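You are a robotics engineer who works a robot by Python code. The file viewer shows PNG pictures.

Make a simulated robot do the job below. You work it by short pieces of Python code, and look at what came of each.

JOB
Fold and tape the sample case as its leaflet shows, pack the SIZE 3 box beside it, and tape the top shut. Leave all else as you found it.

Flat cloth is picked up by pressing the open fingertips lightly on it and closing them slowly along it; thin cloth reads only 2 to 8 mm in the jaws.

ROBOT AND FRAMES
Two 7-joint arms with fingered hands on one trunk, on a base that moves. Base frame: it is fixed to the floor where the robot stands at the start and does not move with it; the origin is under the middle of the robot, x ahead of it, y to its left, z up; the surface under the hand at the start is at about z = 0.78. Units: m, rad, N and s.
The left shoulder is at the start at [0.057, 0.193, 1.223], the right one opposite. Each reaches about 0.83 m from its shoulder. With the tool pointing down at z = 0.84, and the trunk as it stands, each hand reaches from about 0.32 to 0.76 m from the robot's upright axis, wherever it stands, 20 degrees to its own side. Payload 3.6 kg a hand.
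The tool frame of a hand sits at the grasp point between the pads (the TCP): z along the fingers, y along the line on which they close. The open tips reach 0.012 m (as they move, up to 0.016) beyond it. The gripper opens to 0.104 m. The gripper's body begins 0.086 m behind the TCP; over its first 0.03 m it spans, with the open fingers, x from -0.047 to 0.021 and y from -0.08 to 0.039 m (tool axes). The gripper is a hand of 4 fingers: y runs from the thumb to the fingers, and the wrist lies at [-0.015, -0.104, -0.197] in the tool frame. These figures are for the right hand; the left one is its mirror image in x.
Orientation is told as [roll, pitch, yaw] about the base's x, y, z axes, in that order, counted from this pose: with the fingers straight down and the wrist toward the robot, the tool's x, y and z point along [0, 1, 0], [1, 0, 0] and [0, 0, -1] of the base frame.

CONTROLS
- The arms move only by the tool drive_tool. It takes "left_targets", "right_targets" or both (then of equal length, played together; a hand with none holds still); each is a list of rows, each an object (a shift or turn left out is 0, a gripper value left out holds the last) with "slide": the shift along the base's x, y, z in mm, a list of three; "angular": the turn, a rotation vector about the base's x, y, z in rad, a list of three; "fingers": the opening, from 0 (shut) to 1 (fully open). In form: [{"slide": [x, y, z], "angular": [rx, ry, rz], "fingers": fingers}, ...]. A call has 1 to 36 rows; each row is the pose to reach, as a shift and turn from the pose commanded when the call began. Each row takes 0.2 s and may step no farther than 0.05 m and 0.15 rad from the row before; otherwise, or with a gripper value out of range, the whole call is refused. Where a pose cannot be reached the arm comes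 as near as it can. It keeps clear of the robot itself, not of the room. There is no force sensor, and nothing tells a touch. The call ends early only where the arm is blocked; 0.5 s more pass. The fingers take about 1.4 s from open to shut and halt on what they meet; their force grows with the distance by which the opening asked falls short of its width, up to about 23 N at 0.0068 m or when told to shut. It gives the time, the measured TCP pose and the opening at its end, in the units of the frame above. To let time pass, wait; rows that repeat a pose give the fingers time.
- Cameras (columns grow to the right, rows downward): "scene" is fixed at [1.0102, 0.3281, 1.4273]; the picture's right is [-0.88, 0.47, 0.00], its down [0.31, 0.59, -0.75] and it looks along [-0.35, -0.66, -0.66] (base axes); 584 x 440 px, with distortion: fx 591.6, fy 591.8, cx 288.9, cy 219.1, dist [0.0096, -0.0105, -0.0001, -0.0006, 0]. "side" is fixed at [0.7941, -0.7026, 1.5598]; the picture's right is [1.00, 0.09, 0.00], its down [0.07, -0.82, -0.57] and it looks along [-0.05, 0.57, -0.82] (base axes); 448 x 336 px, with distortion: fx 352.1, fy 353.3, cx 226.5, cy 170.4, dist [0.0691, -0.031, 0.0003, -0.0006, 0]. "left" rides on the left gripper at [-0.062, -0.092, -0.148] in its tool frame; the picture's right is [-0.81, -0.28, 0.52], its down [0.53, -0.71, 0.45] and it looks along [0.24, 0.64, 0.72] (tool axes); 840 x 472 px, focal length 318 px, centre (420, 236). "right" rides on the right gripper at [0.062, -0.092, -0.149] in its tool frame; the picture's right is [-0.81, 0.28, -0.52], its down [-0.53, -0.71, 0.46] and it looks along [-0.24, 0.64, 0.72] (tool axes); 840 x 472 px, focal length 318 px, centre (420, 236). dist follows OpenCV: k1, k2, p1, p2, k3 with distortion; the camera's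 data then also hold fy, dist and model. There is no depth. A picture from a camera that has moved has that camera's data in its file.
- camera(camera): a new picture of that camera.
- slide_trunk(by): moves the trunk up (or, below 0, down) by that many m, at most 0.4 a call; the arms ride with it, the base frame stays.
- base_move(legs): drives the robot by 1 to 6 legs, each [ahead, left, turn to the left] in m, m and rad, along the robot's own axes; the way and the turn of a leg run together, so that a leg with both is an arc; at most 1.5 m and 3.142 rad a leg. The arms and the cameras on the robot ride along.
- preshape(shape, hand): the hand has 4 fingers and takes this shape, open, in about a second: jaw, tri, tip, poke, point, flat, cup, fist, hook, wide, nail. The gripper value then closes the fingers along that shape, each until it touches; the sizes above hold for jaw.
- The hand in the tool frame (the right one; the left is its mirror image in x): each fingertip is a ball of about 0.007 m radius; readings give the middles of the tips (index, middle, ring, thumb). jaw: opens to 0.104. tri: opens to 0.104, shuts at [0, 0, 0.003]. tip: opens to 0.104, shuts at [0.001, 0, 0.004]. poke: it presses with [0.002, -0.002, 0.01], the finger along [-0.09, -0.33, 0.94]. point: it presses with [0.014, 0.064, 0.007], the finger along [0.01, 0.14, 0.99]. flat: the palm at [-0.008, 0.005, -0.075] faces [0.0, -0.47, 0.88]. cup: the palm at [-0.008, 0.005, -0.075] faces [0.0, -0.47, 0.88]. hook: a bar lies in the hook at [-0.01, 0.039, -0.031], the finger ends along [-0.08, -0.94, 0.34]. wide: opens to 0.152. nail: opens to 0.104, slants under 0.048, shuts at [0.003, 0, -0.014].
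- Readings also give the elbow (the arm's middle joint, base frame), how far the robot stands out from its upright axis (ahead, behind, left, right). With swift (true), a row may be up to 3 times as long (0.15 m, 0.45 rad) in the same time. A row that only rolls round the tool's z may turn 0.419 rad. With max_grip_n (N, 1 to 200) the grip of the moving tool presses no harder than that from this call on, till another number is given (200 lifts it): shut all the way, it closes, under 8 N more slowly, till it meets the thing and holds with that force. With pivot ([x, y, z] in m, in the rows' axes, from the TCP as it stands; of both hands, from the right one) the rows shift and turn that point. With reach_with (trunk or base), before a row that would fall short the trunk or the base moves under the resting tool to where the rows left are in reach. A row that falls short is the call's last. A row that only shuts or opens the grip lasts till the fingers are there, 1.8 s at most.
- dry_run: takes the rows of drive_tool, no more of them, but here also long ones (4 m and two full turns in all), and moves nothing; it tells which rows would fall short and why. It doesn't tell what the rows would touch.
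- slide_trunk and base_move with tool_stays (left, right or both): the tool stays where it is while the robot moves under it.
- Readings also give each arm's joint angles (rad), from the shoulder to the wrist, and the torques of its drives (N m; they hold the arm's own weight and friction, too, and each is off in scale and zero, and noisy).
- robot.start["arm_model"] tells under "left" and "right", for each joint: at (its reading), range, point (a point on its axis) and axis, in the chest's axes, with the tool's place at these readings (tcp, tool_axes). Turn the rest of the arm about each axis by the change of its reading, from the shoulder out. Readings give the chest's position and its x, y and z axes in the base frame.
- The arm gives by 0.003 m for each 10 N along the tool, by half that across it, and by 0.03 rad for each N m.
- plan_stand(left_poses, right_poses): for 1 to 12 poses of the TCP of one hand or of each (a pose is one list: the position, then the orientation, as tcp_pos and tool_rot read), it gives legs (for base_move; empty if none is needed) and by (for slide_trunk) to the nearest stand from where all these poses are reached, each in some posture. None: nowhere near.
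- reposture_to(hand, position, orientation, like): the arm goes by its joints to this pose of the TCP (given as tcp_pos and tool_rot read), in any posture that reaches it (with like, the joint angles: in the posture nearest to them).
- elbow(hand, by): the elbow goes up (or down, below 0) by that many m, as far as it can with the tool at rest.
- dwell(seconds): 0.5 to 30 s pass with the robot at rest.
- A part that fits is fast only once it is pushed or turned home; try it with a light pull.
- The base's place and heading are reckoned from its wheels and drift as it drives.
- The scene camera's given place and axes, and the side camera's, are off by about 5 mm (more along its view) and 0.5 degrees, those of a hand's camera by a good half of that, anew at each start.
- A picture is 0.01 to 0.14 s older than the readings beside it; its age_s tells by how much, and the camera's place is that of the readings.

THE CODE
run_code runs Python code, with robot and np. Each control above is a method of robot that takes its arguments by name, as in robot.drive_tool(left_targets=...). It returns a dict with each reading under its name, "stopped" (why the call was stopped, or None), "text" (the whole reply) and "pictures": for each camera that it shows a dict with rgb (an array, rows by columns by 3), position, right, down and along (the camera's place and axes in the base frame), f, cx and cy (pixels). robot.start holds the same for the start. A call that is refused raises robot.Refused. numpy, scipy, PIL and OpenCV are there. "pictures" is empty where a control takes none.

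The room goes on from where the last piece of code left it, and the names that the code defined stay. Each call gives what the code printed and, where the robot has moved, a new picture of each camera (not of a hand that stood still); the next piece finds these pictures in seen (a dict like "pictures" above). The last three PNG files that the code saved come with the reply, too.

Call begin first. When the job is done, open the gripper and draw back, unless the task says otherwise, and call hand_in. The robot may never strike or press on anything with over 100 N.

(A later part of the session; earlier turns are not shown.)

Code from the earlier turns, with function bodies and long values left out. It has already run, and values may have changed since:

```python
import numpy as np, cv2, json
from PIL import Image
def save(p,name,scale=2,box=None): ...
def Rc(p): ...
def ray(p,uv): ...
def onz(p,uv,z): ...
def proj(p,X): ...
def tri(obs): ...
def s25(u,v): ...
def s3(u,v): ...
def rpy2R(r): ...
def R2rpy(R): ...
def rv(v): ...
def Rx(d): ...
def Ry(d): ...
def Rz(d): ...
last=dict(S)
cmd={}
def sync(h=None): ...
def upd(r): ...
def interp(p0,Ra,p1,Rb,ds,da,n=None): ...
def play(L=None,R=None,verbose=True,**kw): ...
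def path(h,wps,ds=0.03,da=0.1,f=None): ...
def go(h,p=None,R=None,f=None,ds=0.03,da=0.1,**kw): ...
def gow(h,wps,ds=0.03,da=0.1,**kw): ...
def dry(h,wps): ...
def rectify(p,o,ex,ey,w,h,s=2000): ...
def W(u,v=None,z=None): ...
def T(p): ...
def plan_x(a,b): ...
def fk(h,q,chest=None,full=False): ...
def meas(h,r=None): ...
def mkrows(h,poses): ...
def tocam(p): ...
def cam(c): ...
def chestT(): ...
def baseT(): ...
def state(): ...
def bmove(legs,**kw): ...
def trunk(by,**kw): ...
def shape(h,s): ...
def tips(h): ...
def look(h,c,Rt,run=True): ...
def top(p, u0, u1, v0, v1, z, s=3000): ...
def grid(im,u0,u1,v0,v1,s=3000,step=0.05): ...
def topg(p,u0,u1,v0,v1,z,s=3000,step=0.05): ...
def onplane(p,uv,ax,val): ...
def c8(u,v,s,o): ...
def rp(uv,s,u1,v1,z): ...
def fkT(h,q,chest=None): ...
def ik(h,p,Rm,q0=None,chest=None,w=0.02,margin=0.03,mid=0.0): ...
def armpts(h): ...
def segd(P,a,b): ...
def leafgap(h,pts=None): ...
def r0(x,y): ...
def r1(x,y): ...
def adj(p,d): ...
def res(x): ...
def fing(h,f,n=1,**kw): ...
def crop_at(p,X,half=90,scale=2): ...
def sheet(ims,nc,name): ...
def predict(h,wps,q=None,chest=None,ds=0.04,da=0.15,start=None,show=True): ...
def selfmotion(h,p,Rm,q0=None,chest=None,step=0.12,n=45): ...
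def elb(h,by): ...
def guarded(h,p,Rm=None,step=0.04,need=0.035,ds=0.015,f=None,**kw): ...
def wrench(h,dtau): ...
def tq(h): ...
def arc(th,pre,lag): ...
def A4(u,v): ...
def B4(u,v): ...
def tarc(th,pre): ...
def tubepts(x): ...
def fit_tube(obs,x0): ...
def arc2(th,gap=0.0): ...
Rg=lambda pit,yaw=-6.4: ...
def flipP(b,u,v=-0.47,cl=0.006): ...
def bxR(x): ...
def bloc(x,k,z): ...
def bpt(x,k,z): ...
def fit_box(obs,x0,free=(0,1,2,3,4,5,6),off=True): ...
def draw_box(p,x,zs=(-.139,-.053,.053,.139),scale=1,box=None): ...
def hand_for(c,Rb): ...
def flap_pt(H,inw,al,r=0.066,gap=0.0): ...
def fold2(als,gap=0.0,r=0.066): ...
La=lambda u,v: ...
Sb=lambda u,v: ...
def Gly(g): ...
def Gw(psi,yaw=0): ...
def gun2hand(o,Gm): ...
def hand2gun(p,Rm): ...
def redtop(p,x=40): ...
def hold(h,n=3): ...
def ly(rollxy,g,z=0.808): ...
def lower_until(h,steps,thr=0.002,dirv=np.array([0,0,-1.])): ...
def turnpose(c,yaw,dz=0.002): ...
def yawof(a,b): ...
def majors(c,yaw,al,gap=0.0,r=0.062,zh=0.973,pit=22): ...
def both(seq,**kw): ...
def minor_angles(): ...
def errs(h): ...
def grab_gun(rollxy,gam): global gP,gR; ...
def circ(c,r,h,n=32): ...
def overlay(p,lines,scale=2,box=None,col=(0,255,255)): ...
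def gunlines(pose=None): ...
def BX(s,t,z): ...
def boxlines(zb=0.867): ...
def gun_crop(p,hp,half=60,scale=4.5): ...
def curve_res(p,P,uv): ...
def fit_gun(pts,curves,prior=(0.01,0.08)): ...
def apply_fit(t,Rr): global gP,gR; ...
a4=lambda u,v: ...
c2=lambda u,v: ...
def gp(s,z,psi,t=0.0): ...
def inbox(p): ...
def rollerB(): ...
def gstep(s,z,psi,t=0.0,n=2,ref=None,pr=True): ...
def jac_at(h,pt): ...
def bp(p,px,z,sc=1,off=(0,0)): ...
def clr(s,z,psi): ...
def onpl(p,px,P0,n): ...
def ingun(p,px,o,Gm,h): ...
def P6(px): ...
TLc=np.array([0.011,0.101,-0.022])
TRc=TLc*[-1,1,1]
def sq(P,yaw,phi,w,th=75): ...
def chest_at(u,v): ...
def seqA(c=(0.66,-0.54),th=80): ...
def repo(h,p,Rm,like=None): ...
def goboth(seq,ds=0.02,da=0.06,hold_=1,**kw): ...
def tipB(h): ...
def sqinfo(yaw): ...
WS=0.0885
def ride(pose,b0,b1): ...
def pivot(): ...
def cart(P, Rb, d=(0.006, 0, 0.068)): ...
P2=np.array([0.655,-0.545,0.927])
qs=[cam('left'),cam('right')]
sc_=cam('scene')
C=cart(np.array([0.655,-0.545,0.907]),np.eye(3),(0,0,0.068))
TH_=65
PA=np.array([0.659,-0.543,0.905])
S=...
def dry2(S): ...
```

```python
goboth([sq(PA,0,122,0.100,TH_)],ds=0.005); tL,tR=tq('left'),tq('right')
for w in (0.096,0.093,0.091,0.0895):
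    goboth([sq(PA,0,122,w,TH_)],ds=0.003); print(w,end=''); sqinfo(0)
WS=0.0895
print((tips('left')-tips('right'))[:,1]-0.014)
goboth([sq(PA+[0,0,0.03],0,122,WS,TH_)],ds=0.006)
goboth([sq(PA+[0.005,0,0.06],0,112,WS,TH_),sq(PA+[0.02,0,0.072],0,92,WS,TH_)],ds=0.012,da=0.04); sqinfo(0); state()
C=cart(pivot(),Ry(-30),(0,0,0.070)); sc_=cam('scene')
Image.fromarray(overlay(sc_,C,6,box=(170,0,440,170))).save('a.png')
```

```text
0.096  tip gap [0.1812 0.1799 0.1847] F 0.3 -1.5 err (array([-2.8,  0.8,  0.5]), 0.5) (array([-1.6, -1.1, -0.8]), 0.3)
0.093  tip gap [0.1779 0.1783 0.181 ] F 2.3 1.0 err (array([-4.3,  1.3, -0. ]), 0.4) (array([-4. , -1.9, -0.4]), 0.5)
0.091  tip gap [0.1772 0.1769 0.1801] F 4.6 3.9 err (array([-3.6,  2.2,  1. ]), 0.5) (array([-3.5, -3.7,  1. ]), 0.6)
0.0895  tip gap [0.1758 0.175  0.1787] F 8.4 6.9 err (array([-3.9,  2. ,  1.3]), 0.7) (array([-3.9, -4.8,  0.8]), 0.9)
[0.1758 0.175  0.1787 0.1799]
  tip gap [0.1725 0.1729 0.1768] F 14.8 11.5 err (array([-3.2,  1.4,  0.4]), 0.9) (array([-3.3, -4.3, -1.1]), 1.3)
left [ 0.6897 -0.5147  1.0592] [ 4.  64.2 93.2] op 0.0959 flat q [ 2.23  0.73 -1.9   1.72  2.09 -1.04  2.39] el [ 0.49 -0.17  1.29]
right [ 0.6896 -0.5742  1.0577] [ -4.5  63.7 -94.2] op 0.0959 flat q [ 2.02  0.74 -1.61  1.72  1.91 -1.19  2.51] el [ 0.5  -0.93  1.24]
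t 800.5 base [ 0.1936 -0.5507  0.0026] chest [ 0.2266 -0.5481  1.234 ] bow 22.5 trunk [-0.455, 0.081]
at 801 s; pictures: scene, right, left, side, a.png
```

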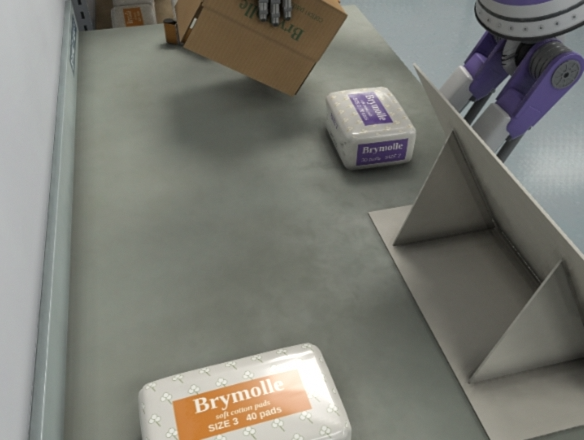

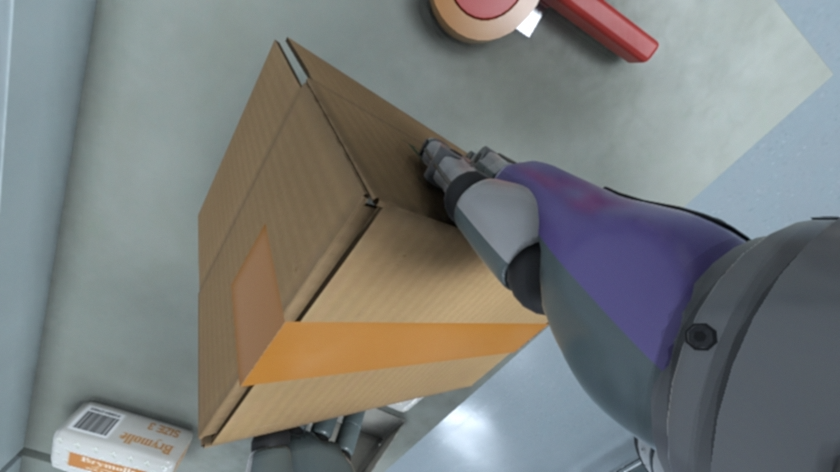

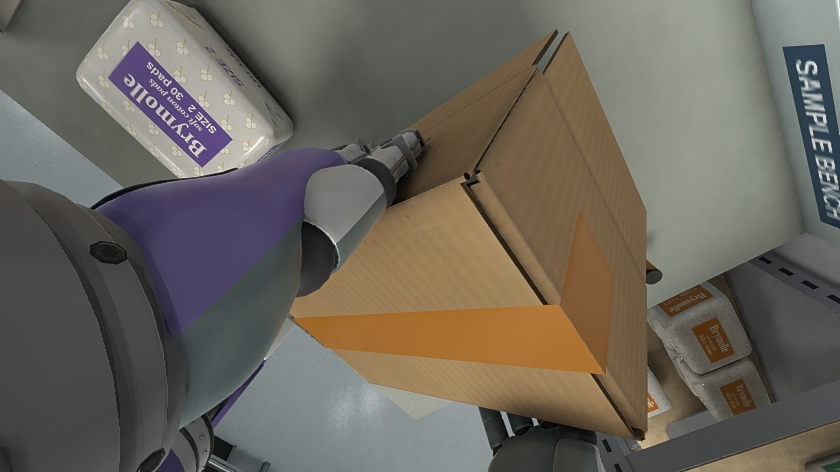

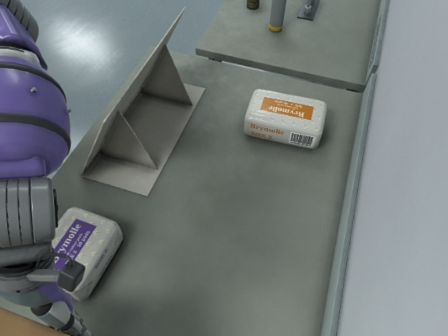

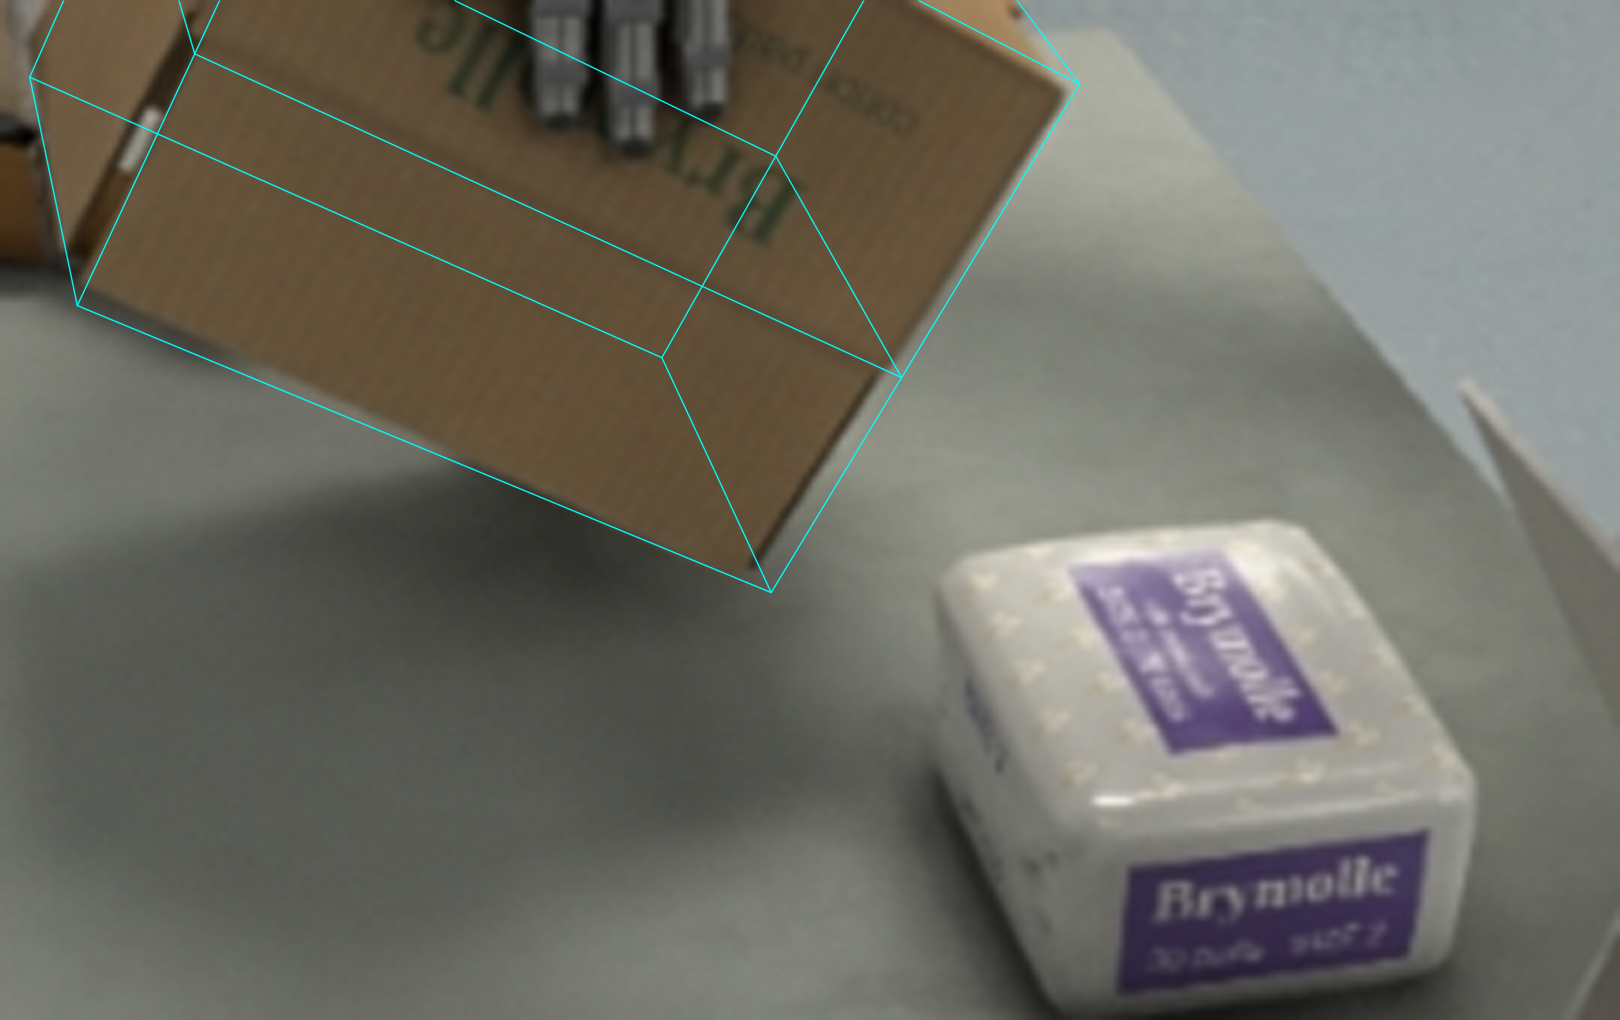

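```python
S=[sq(PA+d,0,f,WS,TH_) for d,f in [([0.035,0,0.072],72),([0.045,0,0.068],55),([0.04,0,0.05],42),([0.025,0,0.025],32)]]
r=dry2(S+[sq(PA+[0.02,0,0.004],0,32,WS,TH_)])
if 'every row' in r['text']:
    for s in S:
        r=goboth([s],ds=0.01,da=0.035,hold_=0); sqinfo(0); print(np.round(last['left_joint angles'],2),np.round(last['right_joint angles'],2),leafgap('left'))
        if r['stopped'] or 'short' in r['text']: break
C=cart(pivot(),Ry(-90),(0,0,0.070)); sc_=cam('scene')
Image.fromarray(overlay(sc_,C,6,box=(170,0,440,170))).save('a.png')
```

```text
every row is in reach
left fingertips at the last pose, as now bent (base frame): [[0.55, -0.607, 0.932], [0.548, -0.608, 0.908], [0.531, -0.599, 0.892], [0.529, -0.598, 0.98]]
right fingertips at the last pose, as now bent (base frame): [[0.505, -0.782, 0.931], [0.503, -0.781, 0.907], [0.484, -0.776, 0.893], [0.482, -0.781, 0.979]]
  tip gap [0.1758 0.1757 0.1752] F 18.1 9.9 err (array([-2.2,  4.2,  1.1]), 0.9) (array([-2.5, -3.2, -1. ]), 0.8)
[ 2.3   0.84 -1.99  2.05  1.61 -0.77  2.67] [ 2.02  0.87 -1.65  2.05  1.49 -0.97  2.71] [0.199 0.189 0.271 0.291]
  tip gap [0.1731 0.1736 0.1733] F 15.9 9.1 err (array([-2.4,  3.3,  0.8]), 0.9) (array([-3.1, -3. ,  0.3]), 1.0)
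[ 2.12  0.95 -1.91  2.27  0.95 -0.77  3.01] [ 1.93  0.95 -1.69  2.27  0.94 -0.89  2.97] [0.168 0.156 0.247 0.267]
  tip gap [0.1746 0.1745 0.1732] F -1.8 -2.8 err (array([-2.4,  3.2, -0.3]), 0.7) (array([-2.2, -2.6, -0.1]), 1.4)
[ 1.53  1.02 -1.51  2.4   0.42 -0.92  3.01] [ 1.5   0.98 -1.48  2.4   0.4  -0.98  3.03] [0.109 0.103 0.228 0.248]
  tip gap [0.1729 0.173  0.1731] F -8.9 -11.4 err (array([-2. ,  1.9,  0.5]), 0.9) (array([-1.8, -4. , -1.2]), 1.1)
[ 1.11  1.01 -1.34  2.42 -0.04 -0.92  3.01] [ 1.1   0.98 -1.34  2.42 -0.05 -0.95  3.01] [0.113 0.106 0.229 0.249]
at 809 s; pictures: scene, right, left, side, a.png
```

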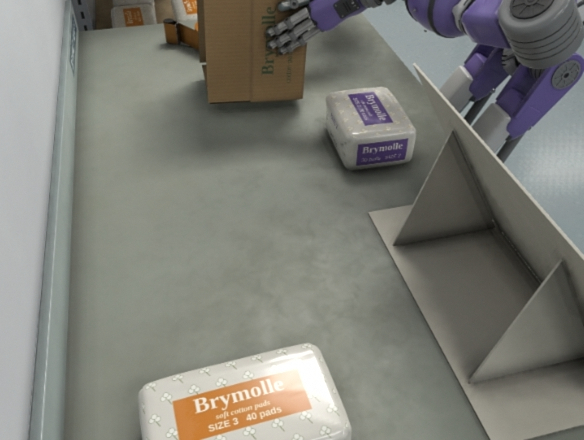

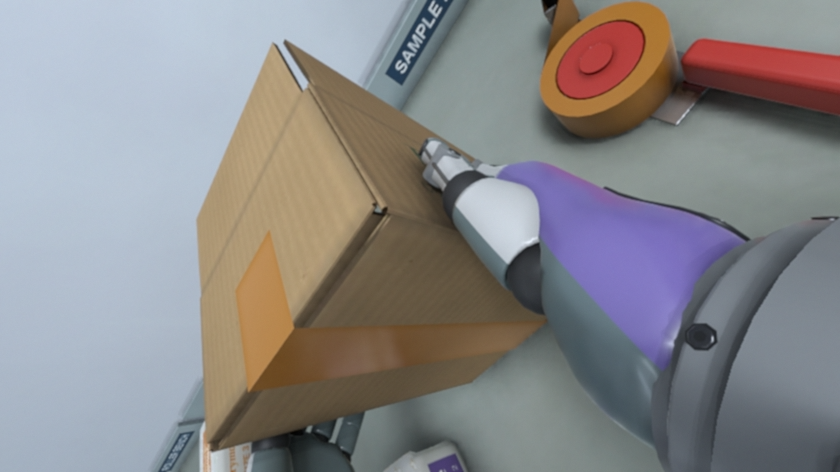

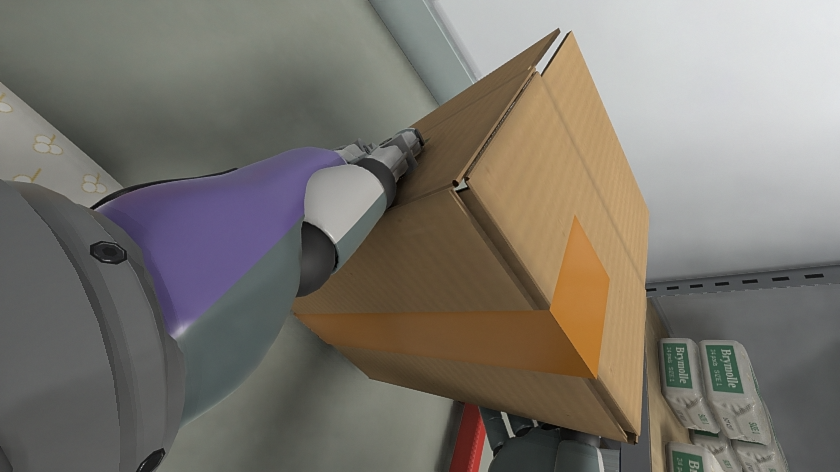

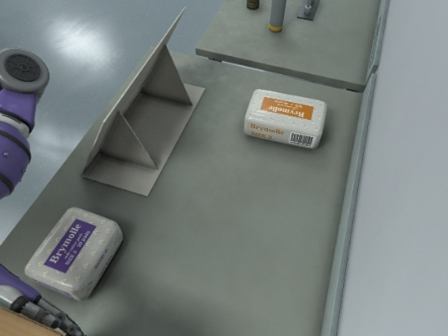

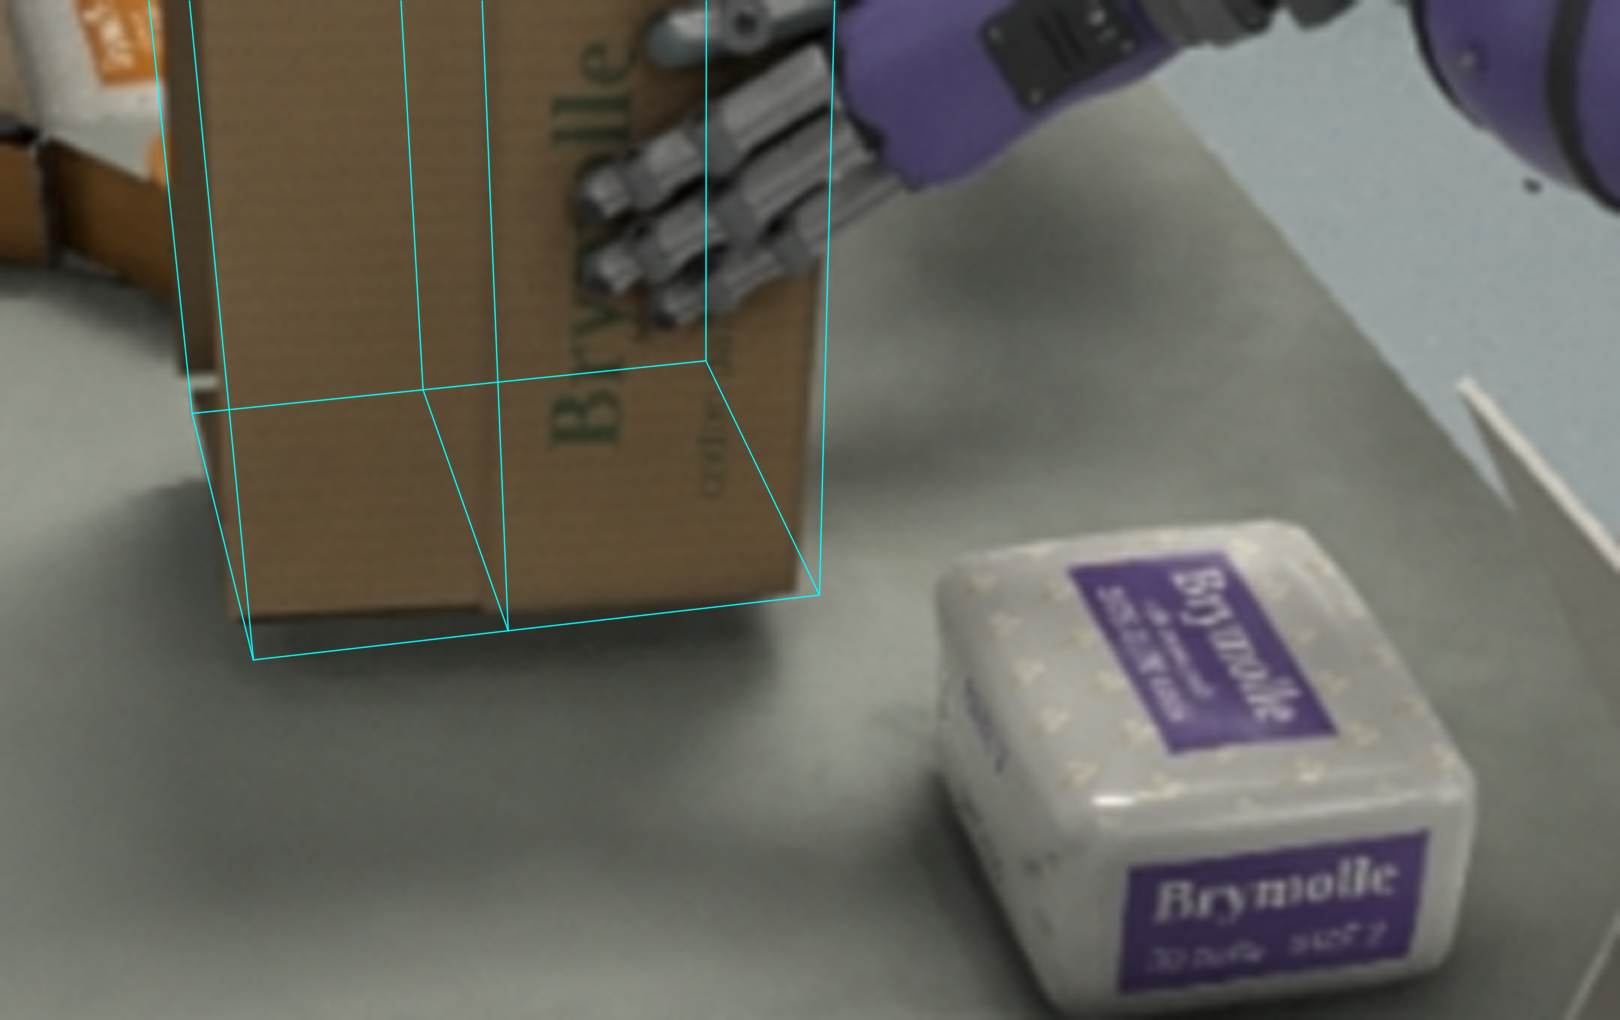

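```python
goboth([sq(PA+[0.018,0,0.010],0,34.5,WS,TH_)],ds=0.005,da=0.03); sqinfo(0)
goboth([sq(PA+[0.018,0,0.002],0,34.5,WS,TH_)],ds=0.003); sqinfo(0)
goboth([sq(PA+[0.018,0,0.002],0,34.5,0.099,TH_)],ds=0.003); goboth([sq(PA+[0.018,0,0.002],0,34.5,0.12,TH_)],ds=0.01)
PB=PA+[0.02,0,0.003]
goboth([sq(PB+[0.02,0,0],0,60,0.125,TH_),sq(PB,0,95,0.125,TH_)]); print(leafgap('left'))
r=dry2([sq(PB,0,120,0.12,TH_),sq(PB,0,120,WS,TH_)]); state()
C=cart(PB,Ry(-90),(0,0,0.070)); sc_=cam('scene'); qs=[cam('left'),cam('right')]
Image.fromarray(np.vstack([overlay(x,C,1.9) for x in qs])).save('b.png')
Image.fromarray(overlay(sc_,C,6,box=(170,0,440,170))).save('a.png')
```

```text
tip gap [0.1764 0.1741 0.1752] F -12.0 -15.9 err (array([-2.8,  2.9, -0.6]), 0.9) (array([-4.1, -3.1, -1.4]), 0.7)
  tip gap [0.1747 0.1749 0.1758] F -15.3 -14.7 err (array([-3. ,  2.5,  0.3]), 0.9) (array([-2.3, -4.5,  0.3]), 1.1)
[0.051 0.054 0.241 0.261]
every row is in reach
left fingertips at the last pose, as now bent (base frame): [[0.565, -0.612, 0.901], [0.541, -0.606, 0.902], [0.526, -0.601, 0.922], [0.612, -0.62, 0.927]]
right fingertips at the last pose, as now bent (base frame): [[0.521, -0.786, 0.902], [0.498, -0.775, 0.904], [0.482, -0.776, 0.923], [0.565, -0.801, 0.928]]
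left [ 0.694  -0.4794  0.9896] [11.  64.6 99.8] op 0.0003 flat q [ 1.42  0.7  -0.96  1.64  1.57 -1.52  2.38] el [ 0.47 -0.17  1.11]
right [ 0.6932 -0.6063  0.9897] [ -11.3   64.4 -100.3] op 0.0 flat q [ 1.41  0.68 -0.96  1.64  1.55 -1.53  2.41] el [ 0.47 -0.92  1.1 ]
t 818.6 base [ 0.1936 -0.5507  0.0026] chest [ 0.2265 -0.5477  1.2342] bow 22.5 trunk [-0.455, 0.081]
at 819 s; pictures: scene, right, left, side, b.png, a.png
```

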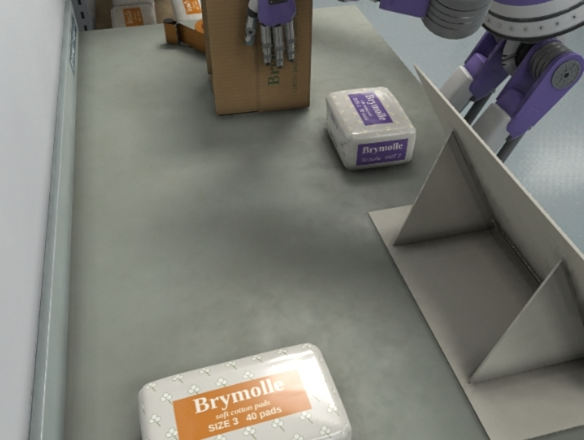

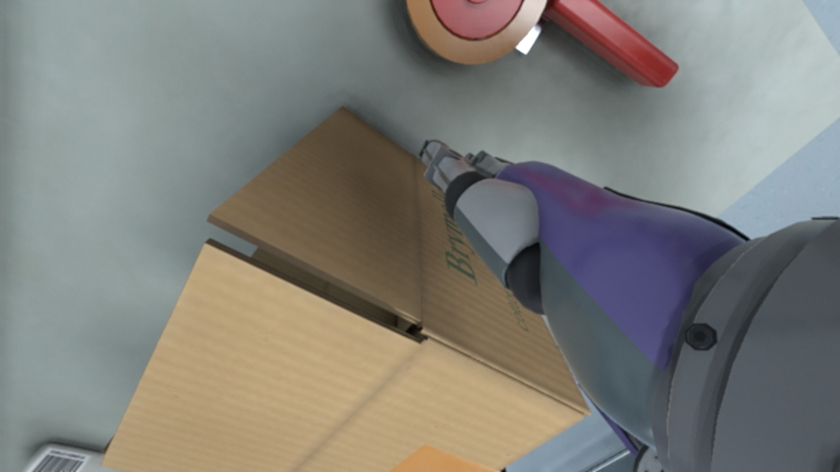

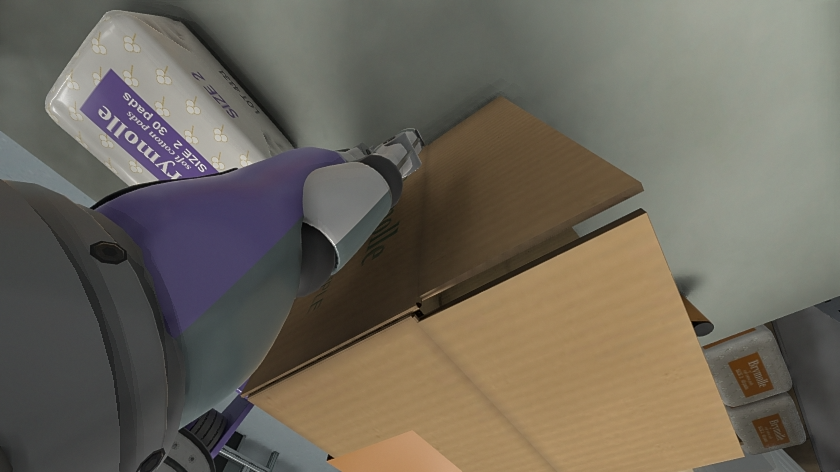

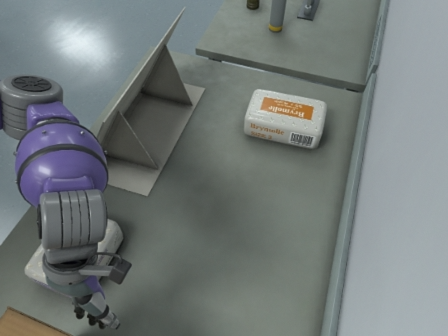

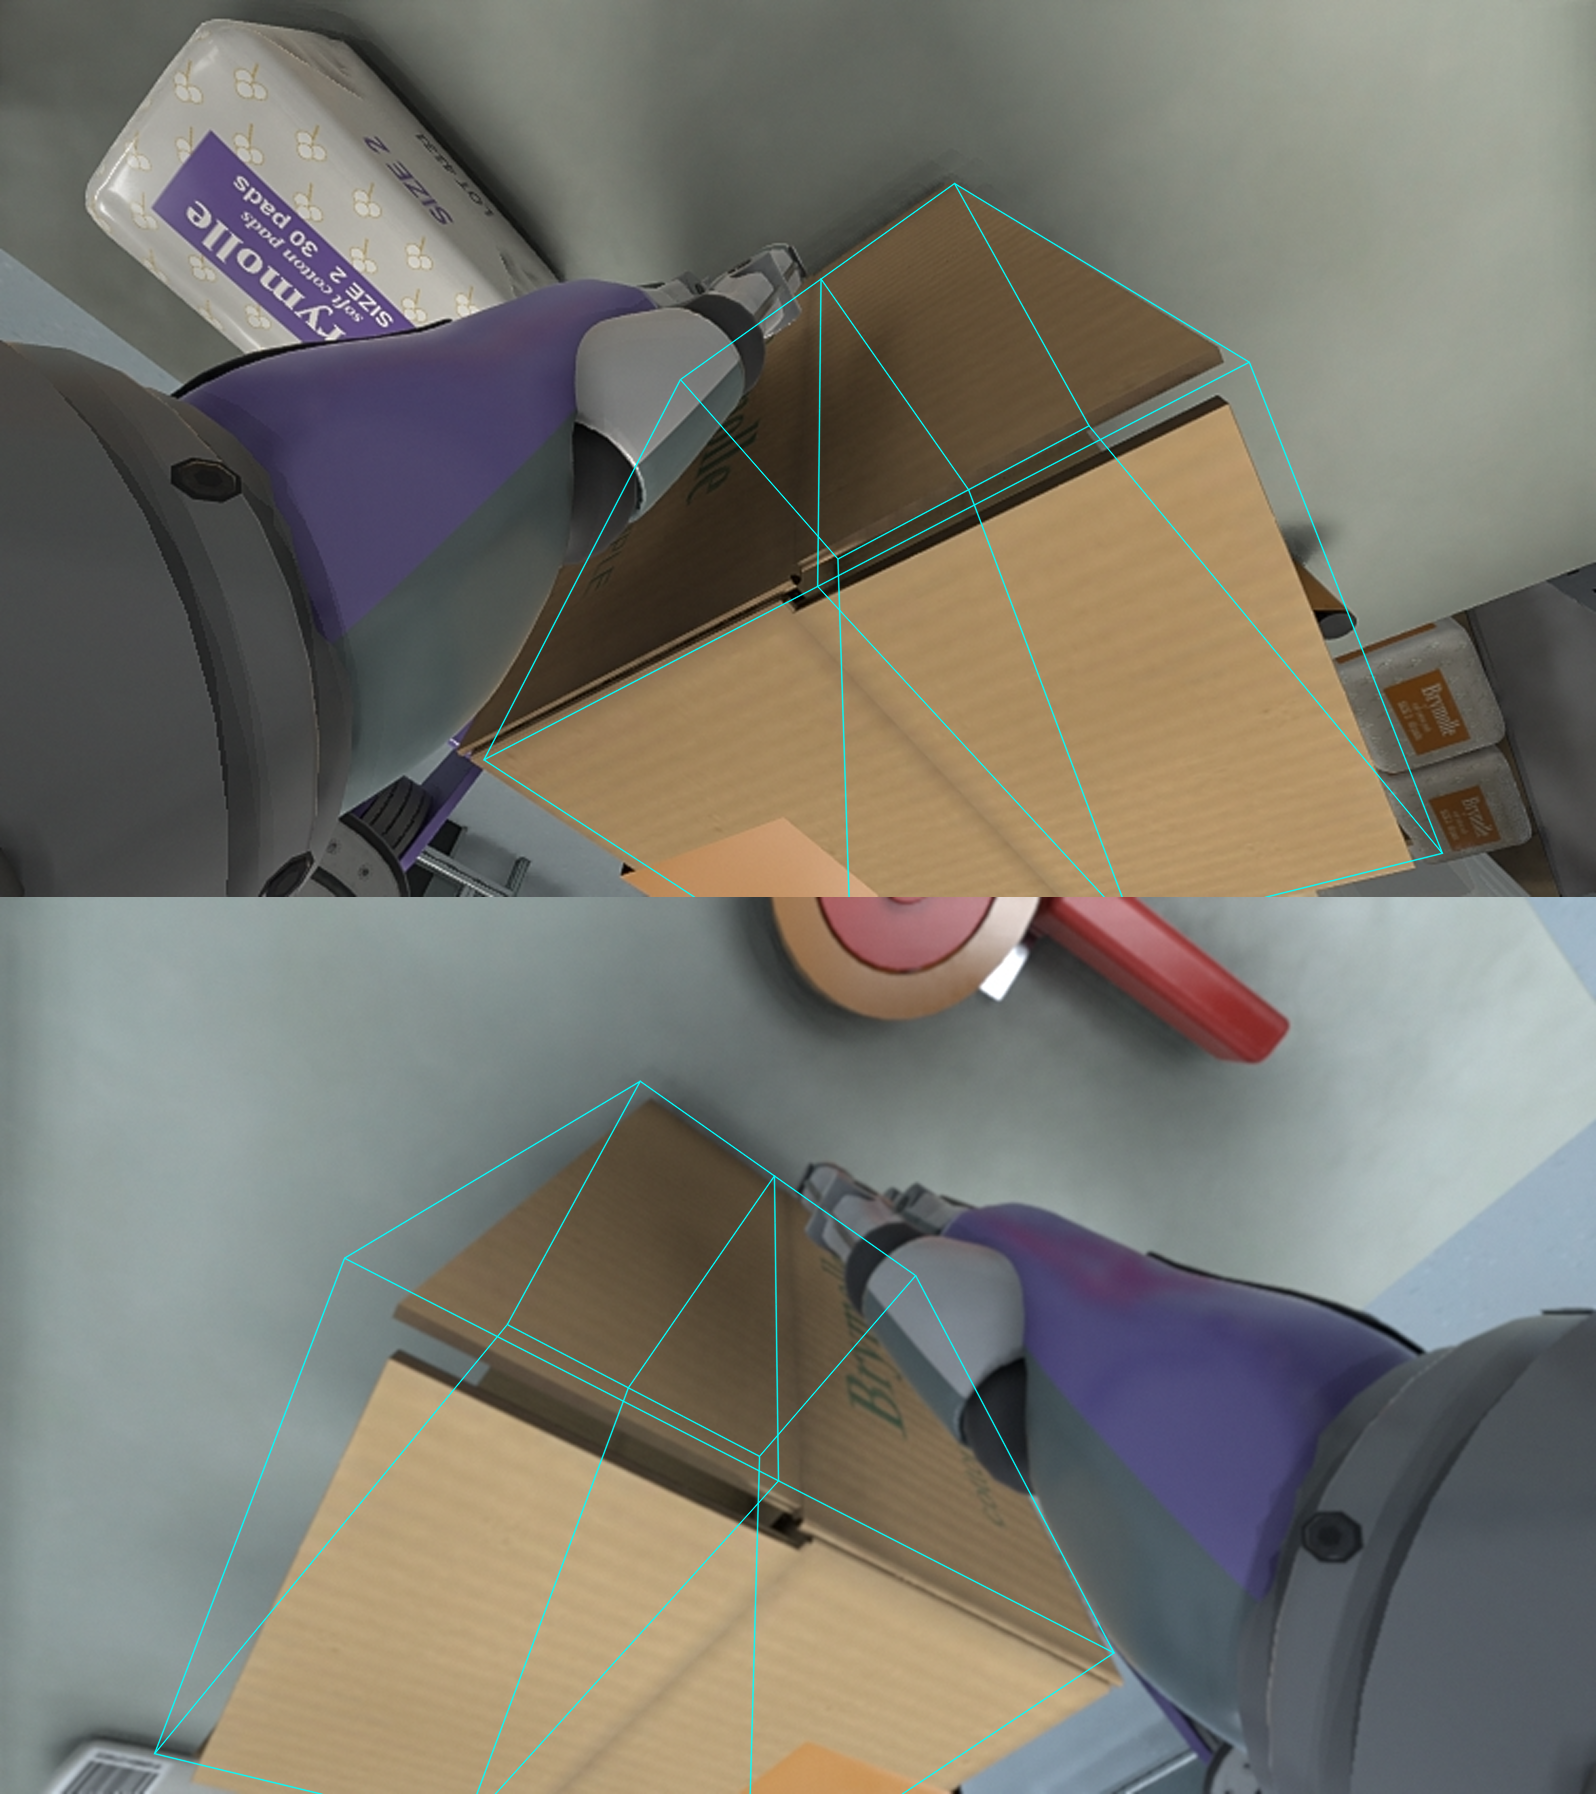

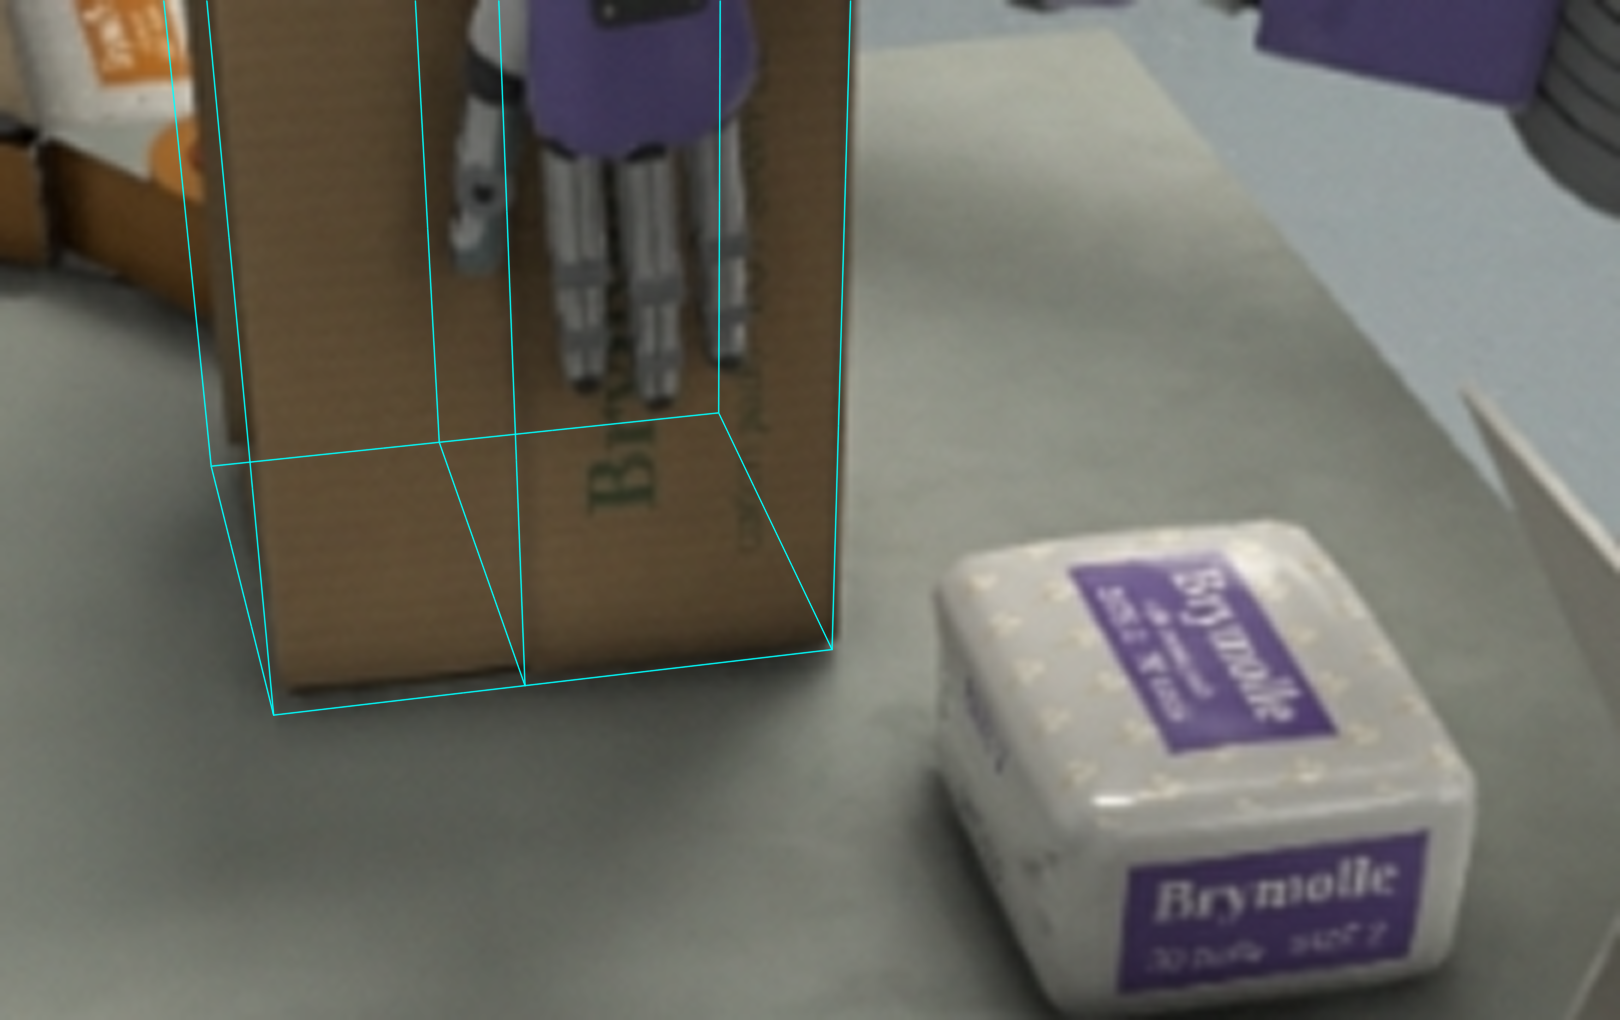

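```python
elb('left',0.06); elb('right',0.04); sync()
PB=np.array([0.672,-0.541,0.913])
goboth([sq(PB,0,121,0.115,TH_)]); print(leafgap('left'))
goboth([sq(PB,0,121,0.100,TH_)],ds=0.005); tL,tR=tq('left'),tq('right')
for w in (0.095,0.092,0.0895):
    goboth([sq(PB,0,121,w,TH_)],ds=0.003); print(w,end=''); sqinfo(0)
S=[sq(PB+d,0,f,WS,TH_) for d,f in [([0,0,0.02],121),([0.005,0,0.045],110),([0.02,0,0.05],92),([0.035,0.005,0.045],72),([0.045,0.01,0.025],55),([0.045,0.015,-0.01],42),([0.04,0.018,-0.04],32)]]
r=dry2(S+[sq(PB+[0.04,0.018,-0.062],0,32,WS,TH_)])
if 'every row' in r['text']:
    for s in S:
        r=goboth([s],ds=0.008,da=0.035,hold_=0); sqinfo(0); print(np.round(last['left_joint angles'],2),leafgap('left'))
        if r['stopped'] or 'short' in r['text'] or leafgap('left').min()<0.03: break
C=cart(pivot(),Ry(-179),(-0.005,0,0.069)); sc_=cam('scene')
Image.fromarray(overlay(sc_,C,6,box=(150,0,420,170))).save('a.png')
```

```text
[0.114 0.119 0.303 0.324]
0.095  tip gap [0.178  0.1754 0.1785] F 2.5 0.9 err (array([-0.2,  0.7, -1.1]), 0.3) (array([0.8, 0.4, 2.1]), 0.2)
0.092  tip gap [0.1746 0.1761 0.1733] F 2.8 1.4 err (array([-0.4, -0.6, -0. ]), 0.3) (array([ 2.1, -1.4,  2. ]), 0.3)
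0.0895  tip gap [0.1761 0.1748 0.1744] F 5.7 6.4 err (array([ 0.2,  2.5, -0.1]), 0.6) (array([ 1.6, -2.7,  0.8]), 0.6)
every row is in reach
left fingertips at the last pose, as now bent (base frame): [[0.591, -0.596, 0.873], [0.589, -0.596, 0.848], [0.57, -0.591, 0.834], [0.568, -0.588, 0.921]]
right fingertips at the last pose, as now bent (base frame): [[0.546, -0.774, 0.874], [0.544, -0.773, 0.849], [0.525, -0.768, 0.836], [0.523, -0.77, 0.922]]
  tip gap [0.1749 0.1741 0.1751] F 6.0 8.6 err (array([ 0.9,  3.1, -0.6]), 0.9) (array([ 1. , -3.2,  0.1]), 1.0)
[ 1.79  0.4  -1.44  0.93  2.08 -1.71  2.26] [0.128 0.133 0.327 0.347]
  tip gap [0.1752 0.1744 0.1757] F 7.2 7.0 err (array([ 0.4,  2.4, -0.9]), 1.0) (array([-0.6, -4.2,  0.4]), 1.0)
[ 1.82  0.55 -1.4   1.25  2.01 -1.56  2.36] [0.117 0.122 0.319 0.34 ]
  tip gap [0.1752 0.1743 0.1765] F 9.4 11.0 err (array([-0.5,  2.9, -2.1]), 1.1) (array([ 1.1, -5.3, -0.4]), 0.9)
[ 1.82  0.71 -1.39  1.62  1.8  -1.33  2.45] [0.105 0.11  0.296 0.316]
  tip gap [0.1751 0.1742 0.1751] F 9.9 10.6 err (array([ 1.6,  4.4, -0.9]), 0.9) (array([ 1.1, -3.8, -0. ]), 0.9)
[ 1.8   0.88 -1.44  1.98  1.44 -1.06  2.59] [0.112 0.114 0.257 0.277]
  tip gap [0.1751 0.1756 0.175 ] F 4.9 6.6 err (array([ 0.3,  3.6, -0.7]), 0.6) (array([ 1.9, -3.8, -0.4]), 1.0)
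[ 1.66  0.98 -1.49  2.18  0.93 -0.87  2.77] [0.108 0.098 0.219 0.239]
  tip gap [0.1746 0.174  0.176 ] F -6.4 -4.2 err (array([ 0.9,  3.3, -0.9]), 0.9) (array([ 1.5, -3.3,  0.4]), 0.8)
[ 1.28  1.01 -1.35  2.24  0.38 -0.79  2.87] [0.106 0.087 0.198 0.218]
  tip gap [0.1751 0.1724 0.176 ] F -12.7 -10.4 err (array([1.3, 3.6, 0.8]), 0.8) (array([ 1.5, -3.4, -0. ]), 0.9)
[ 0.82  0.96 -1.08  2.19 -0.03 -0.68  2.83] [0.121 0.097 0.193 0.213]
at 840 s; pictures: scene, right, left, side, a.png
```

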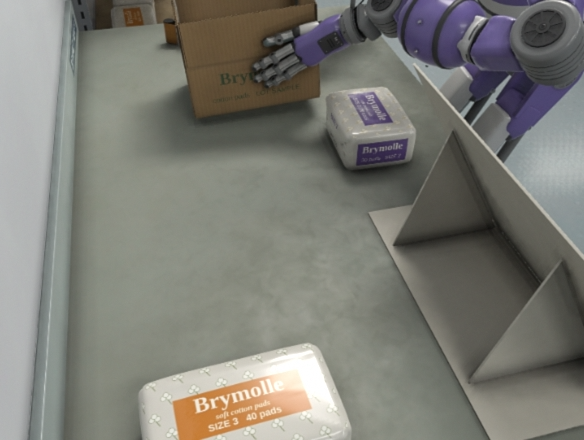

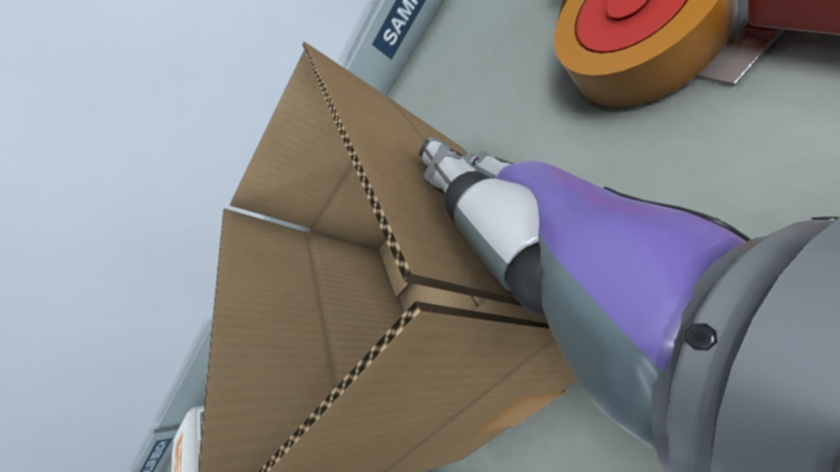

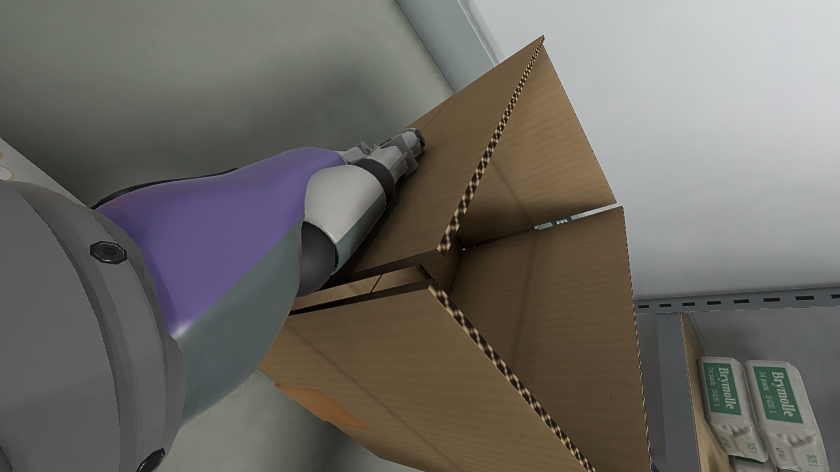

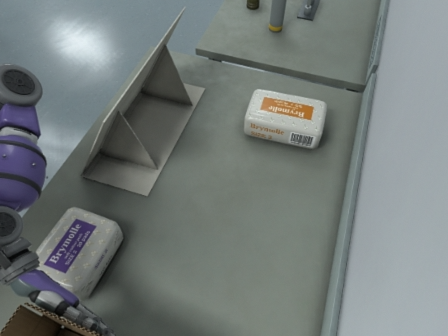

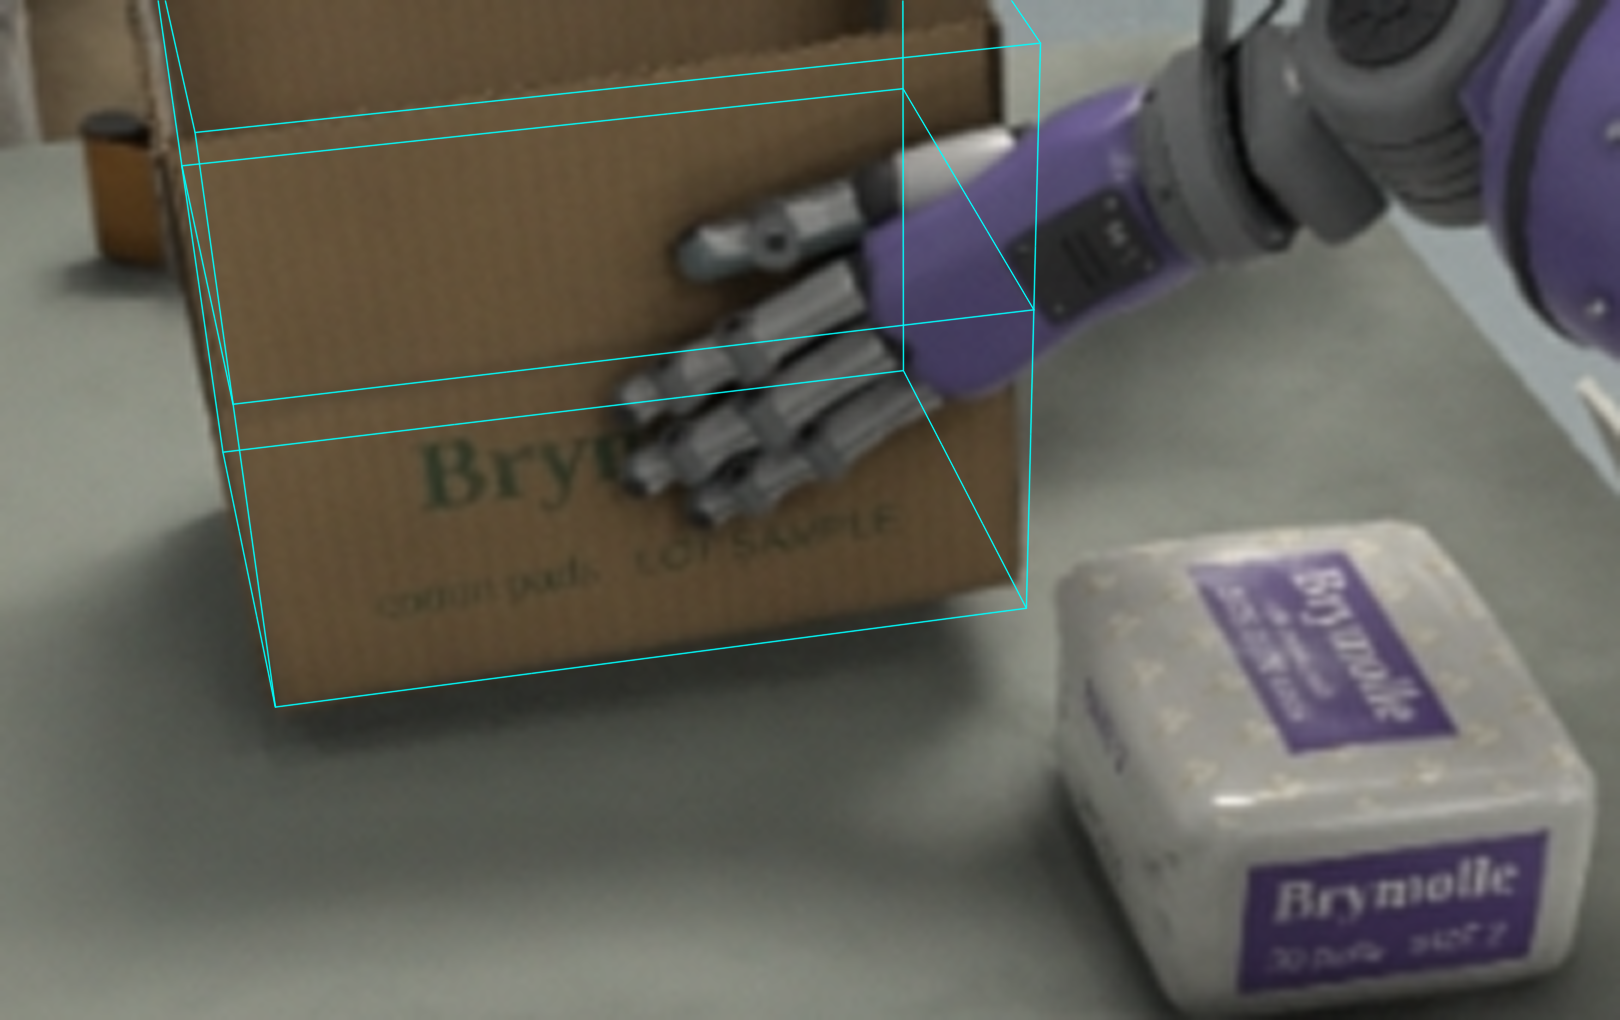

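```python
PE=PB+[0.042,0.018,0]
goboth([sq(PE+[0,0,-0.052],0,30,WS,TH_)],ds=0.004,da=0.02)
goboth([sq(PE+[0,0,-0.061],0,30,WS,TH_)],ds=0.003); sqinfo(0)
goboth([sq(PE+[0,0,-0.061],0,30,0.099,TH_)],ds=0.003); goboth([sq(PE+[0,0,-0.06],0,32,0.118,TH_)],ds=0.008)
elb('left',0.06); sync()
goboth([sq(PE+[0.0,0,0.0],0,50,0.125,TH_),sq(PE+[-0.01,0,0.13],0,85,0.125,TH_)]); print(leafgap('left')); state()
C=cart(np.array([0.719,-0.523,0.85]),Ry(-180),(0,0,0.069)); sc_=cam('scene'); qs=[cam('left'),cam('right')]
Image.fromarray(np.vstack([overlay(x,C,1.9) for x in qs])).save('b.png')
Image.fromarray(overlay(sc_,C,6,box=(150,0,420,170))).save('a.png')
```

```text
tip gap [0.1758 0.1724 0.1742] F -18.1 -13.4 err (array([ 0.4,  2.6, -0.8]), 0.7) (array([-0.5, -2.7,  0.2]), 0.8)
[0.1   0.105 0.295 0.321]
left [ 0.7082 -0.459   1.1273] [-11.5  64.6  79.9] op 0.0 flat q [ 1.74  0.79 -1.    1.7   1.71 -1.56  2.44] el [ 0.48 -0.15  1.19]
right [ 0.7065 -0.5843  1.1243] [ 11.5  64.9 -79.7] op 0.0 flat q [ 1.6   0.6  -0.8   1.72  1.54 -1.7   2.55] el [ 0.51 -0.9   1.15]
t 850.7 base [ 0.1936 -0.5507  0.0026] chest [ 0.2277 -0.5476  1.2348] bow 22.5 trunk [-0.455, 0.081]
at 851 s; pictures: scene, right, left, side, b.png, a.png
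```

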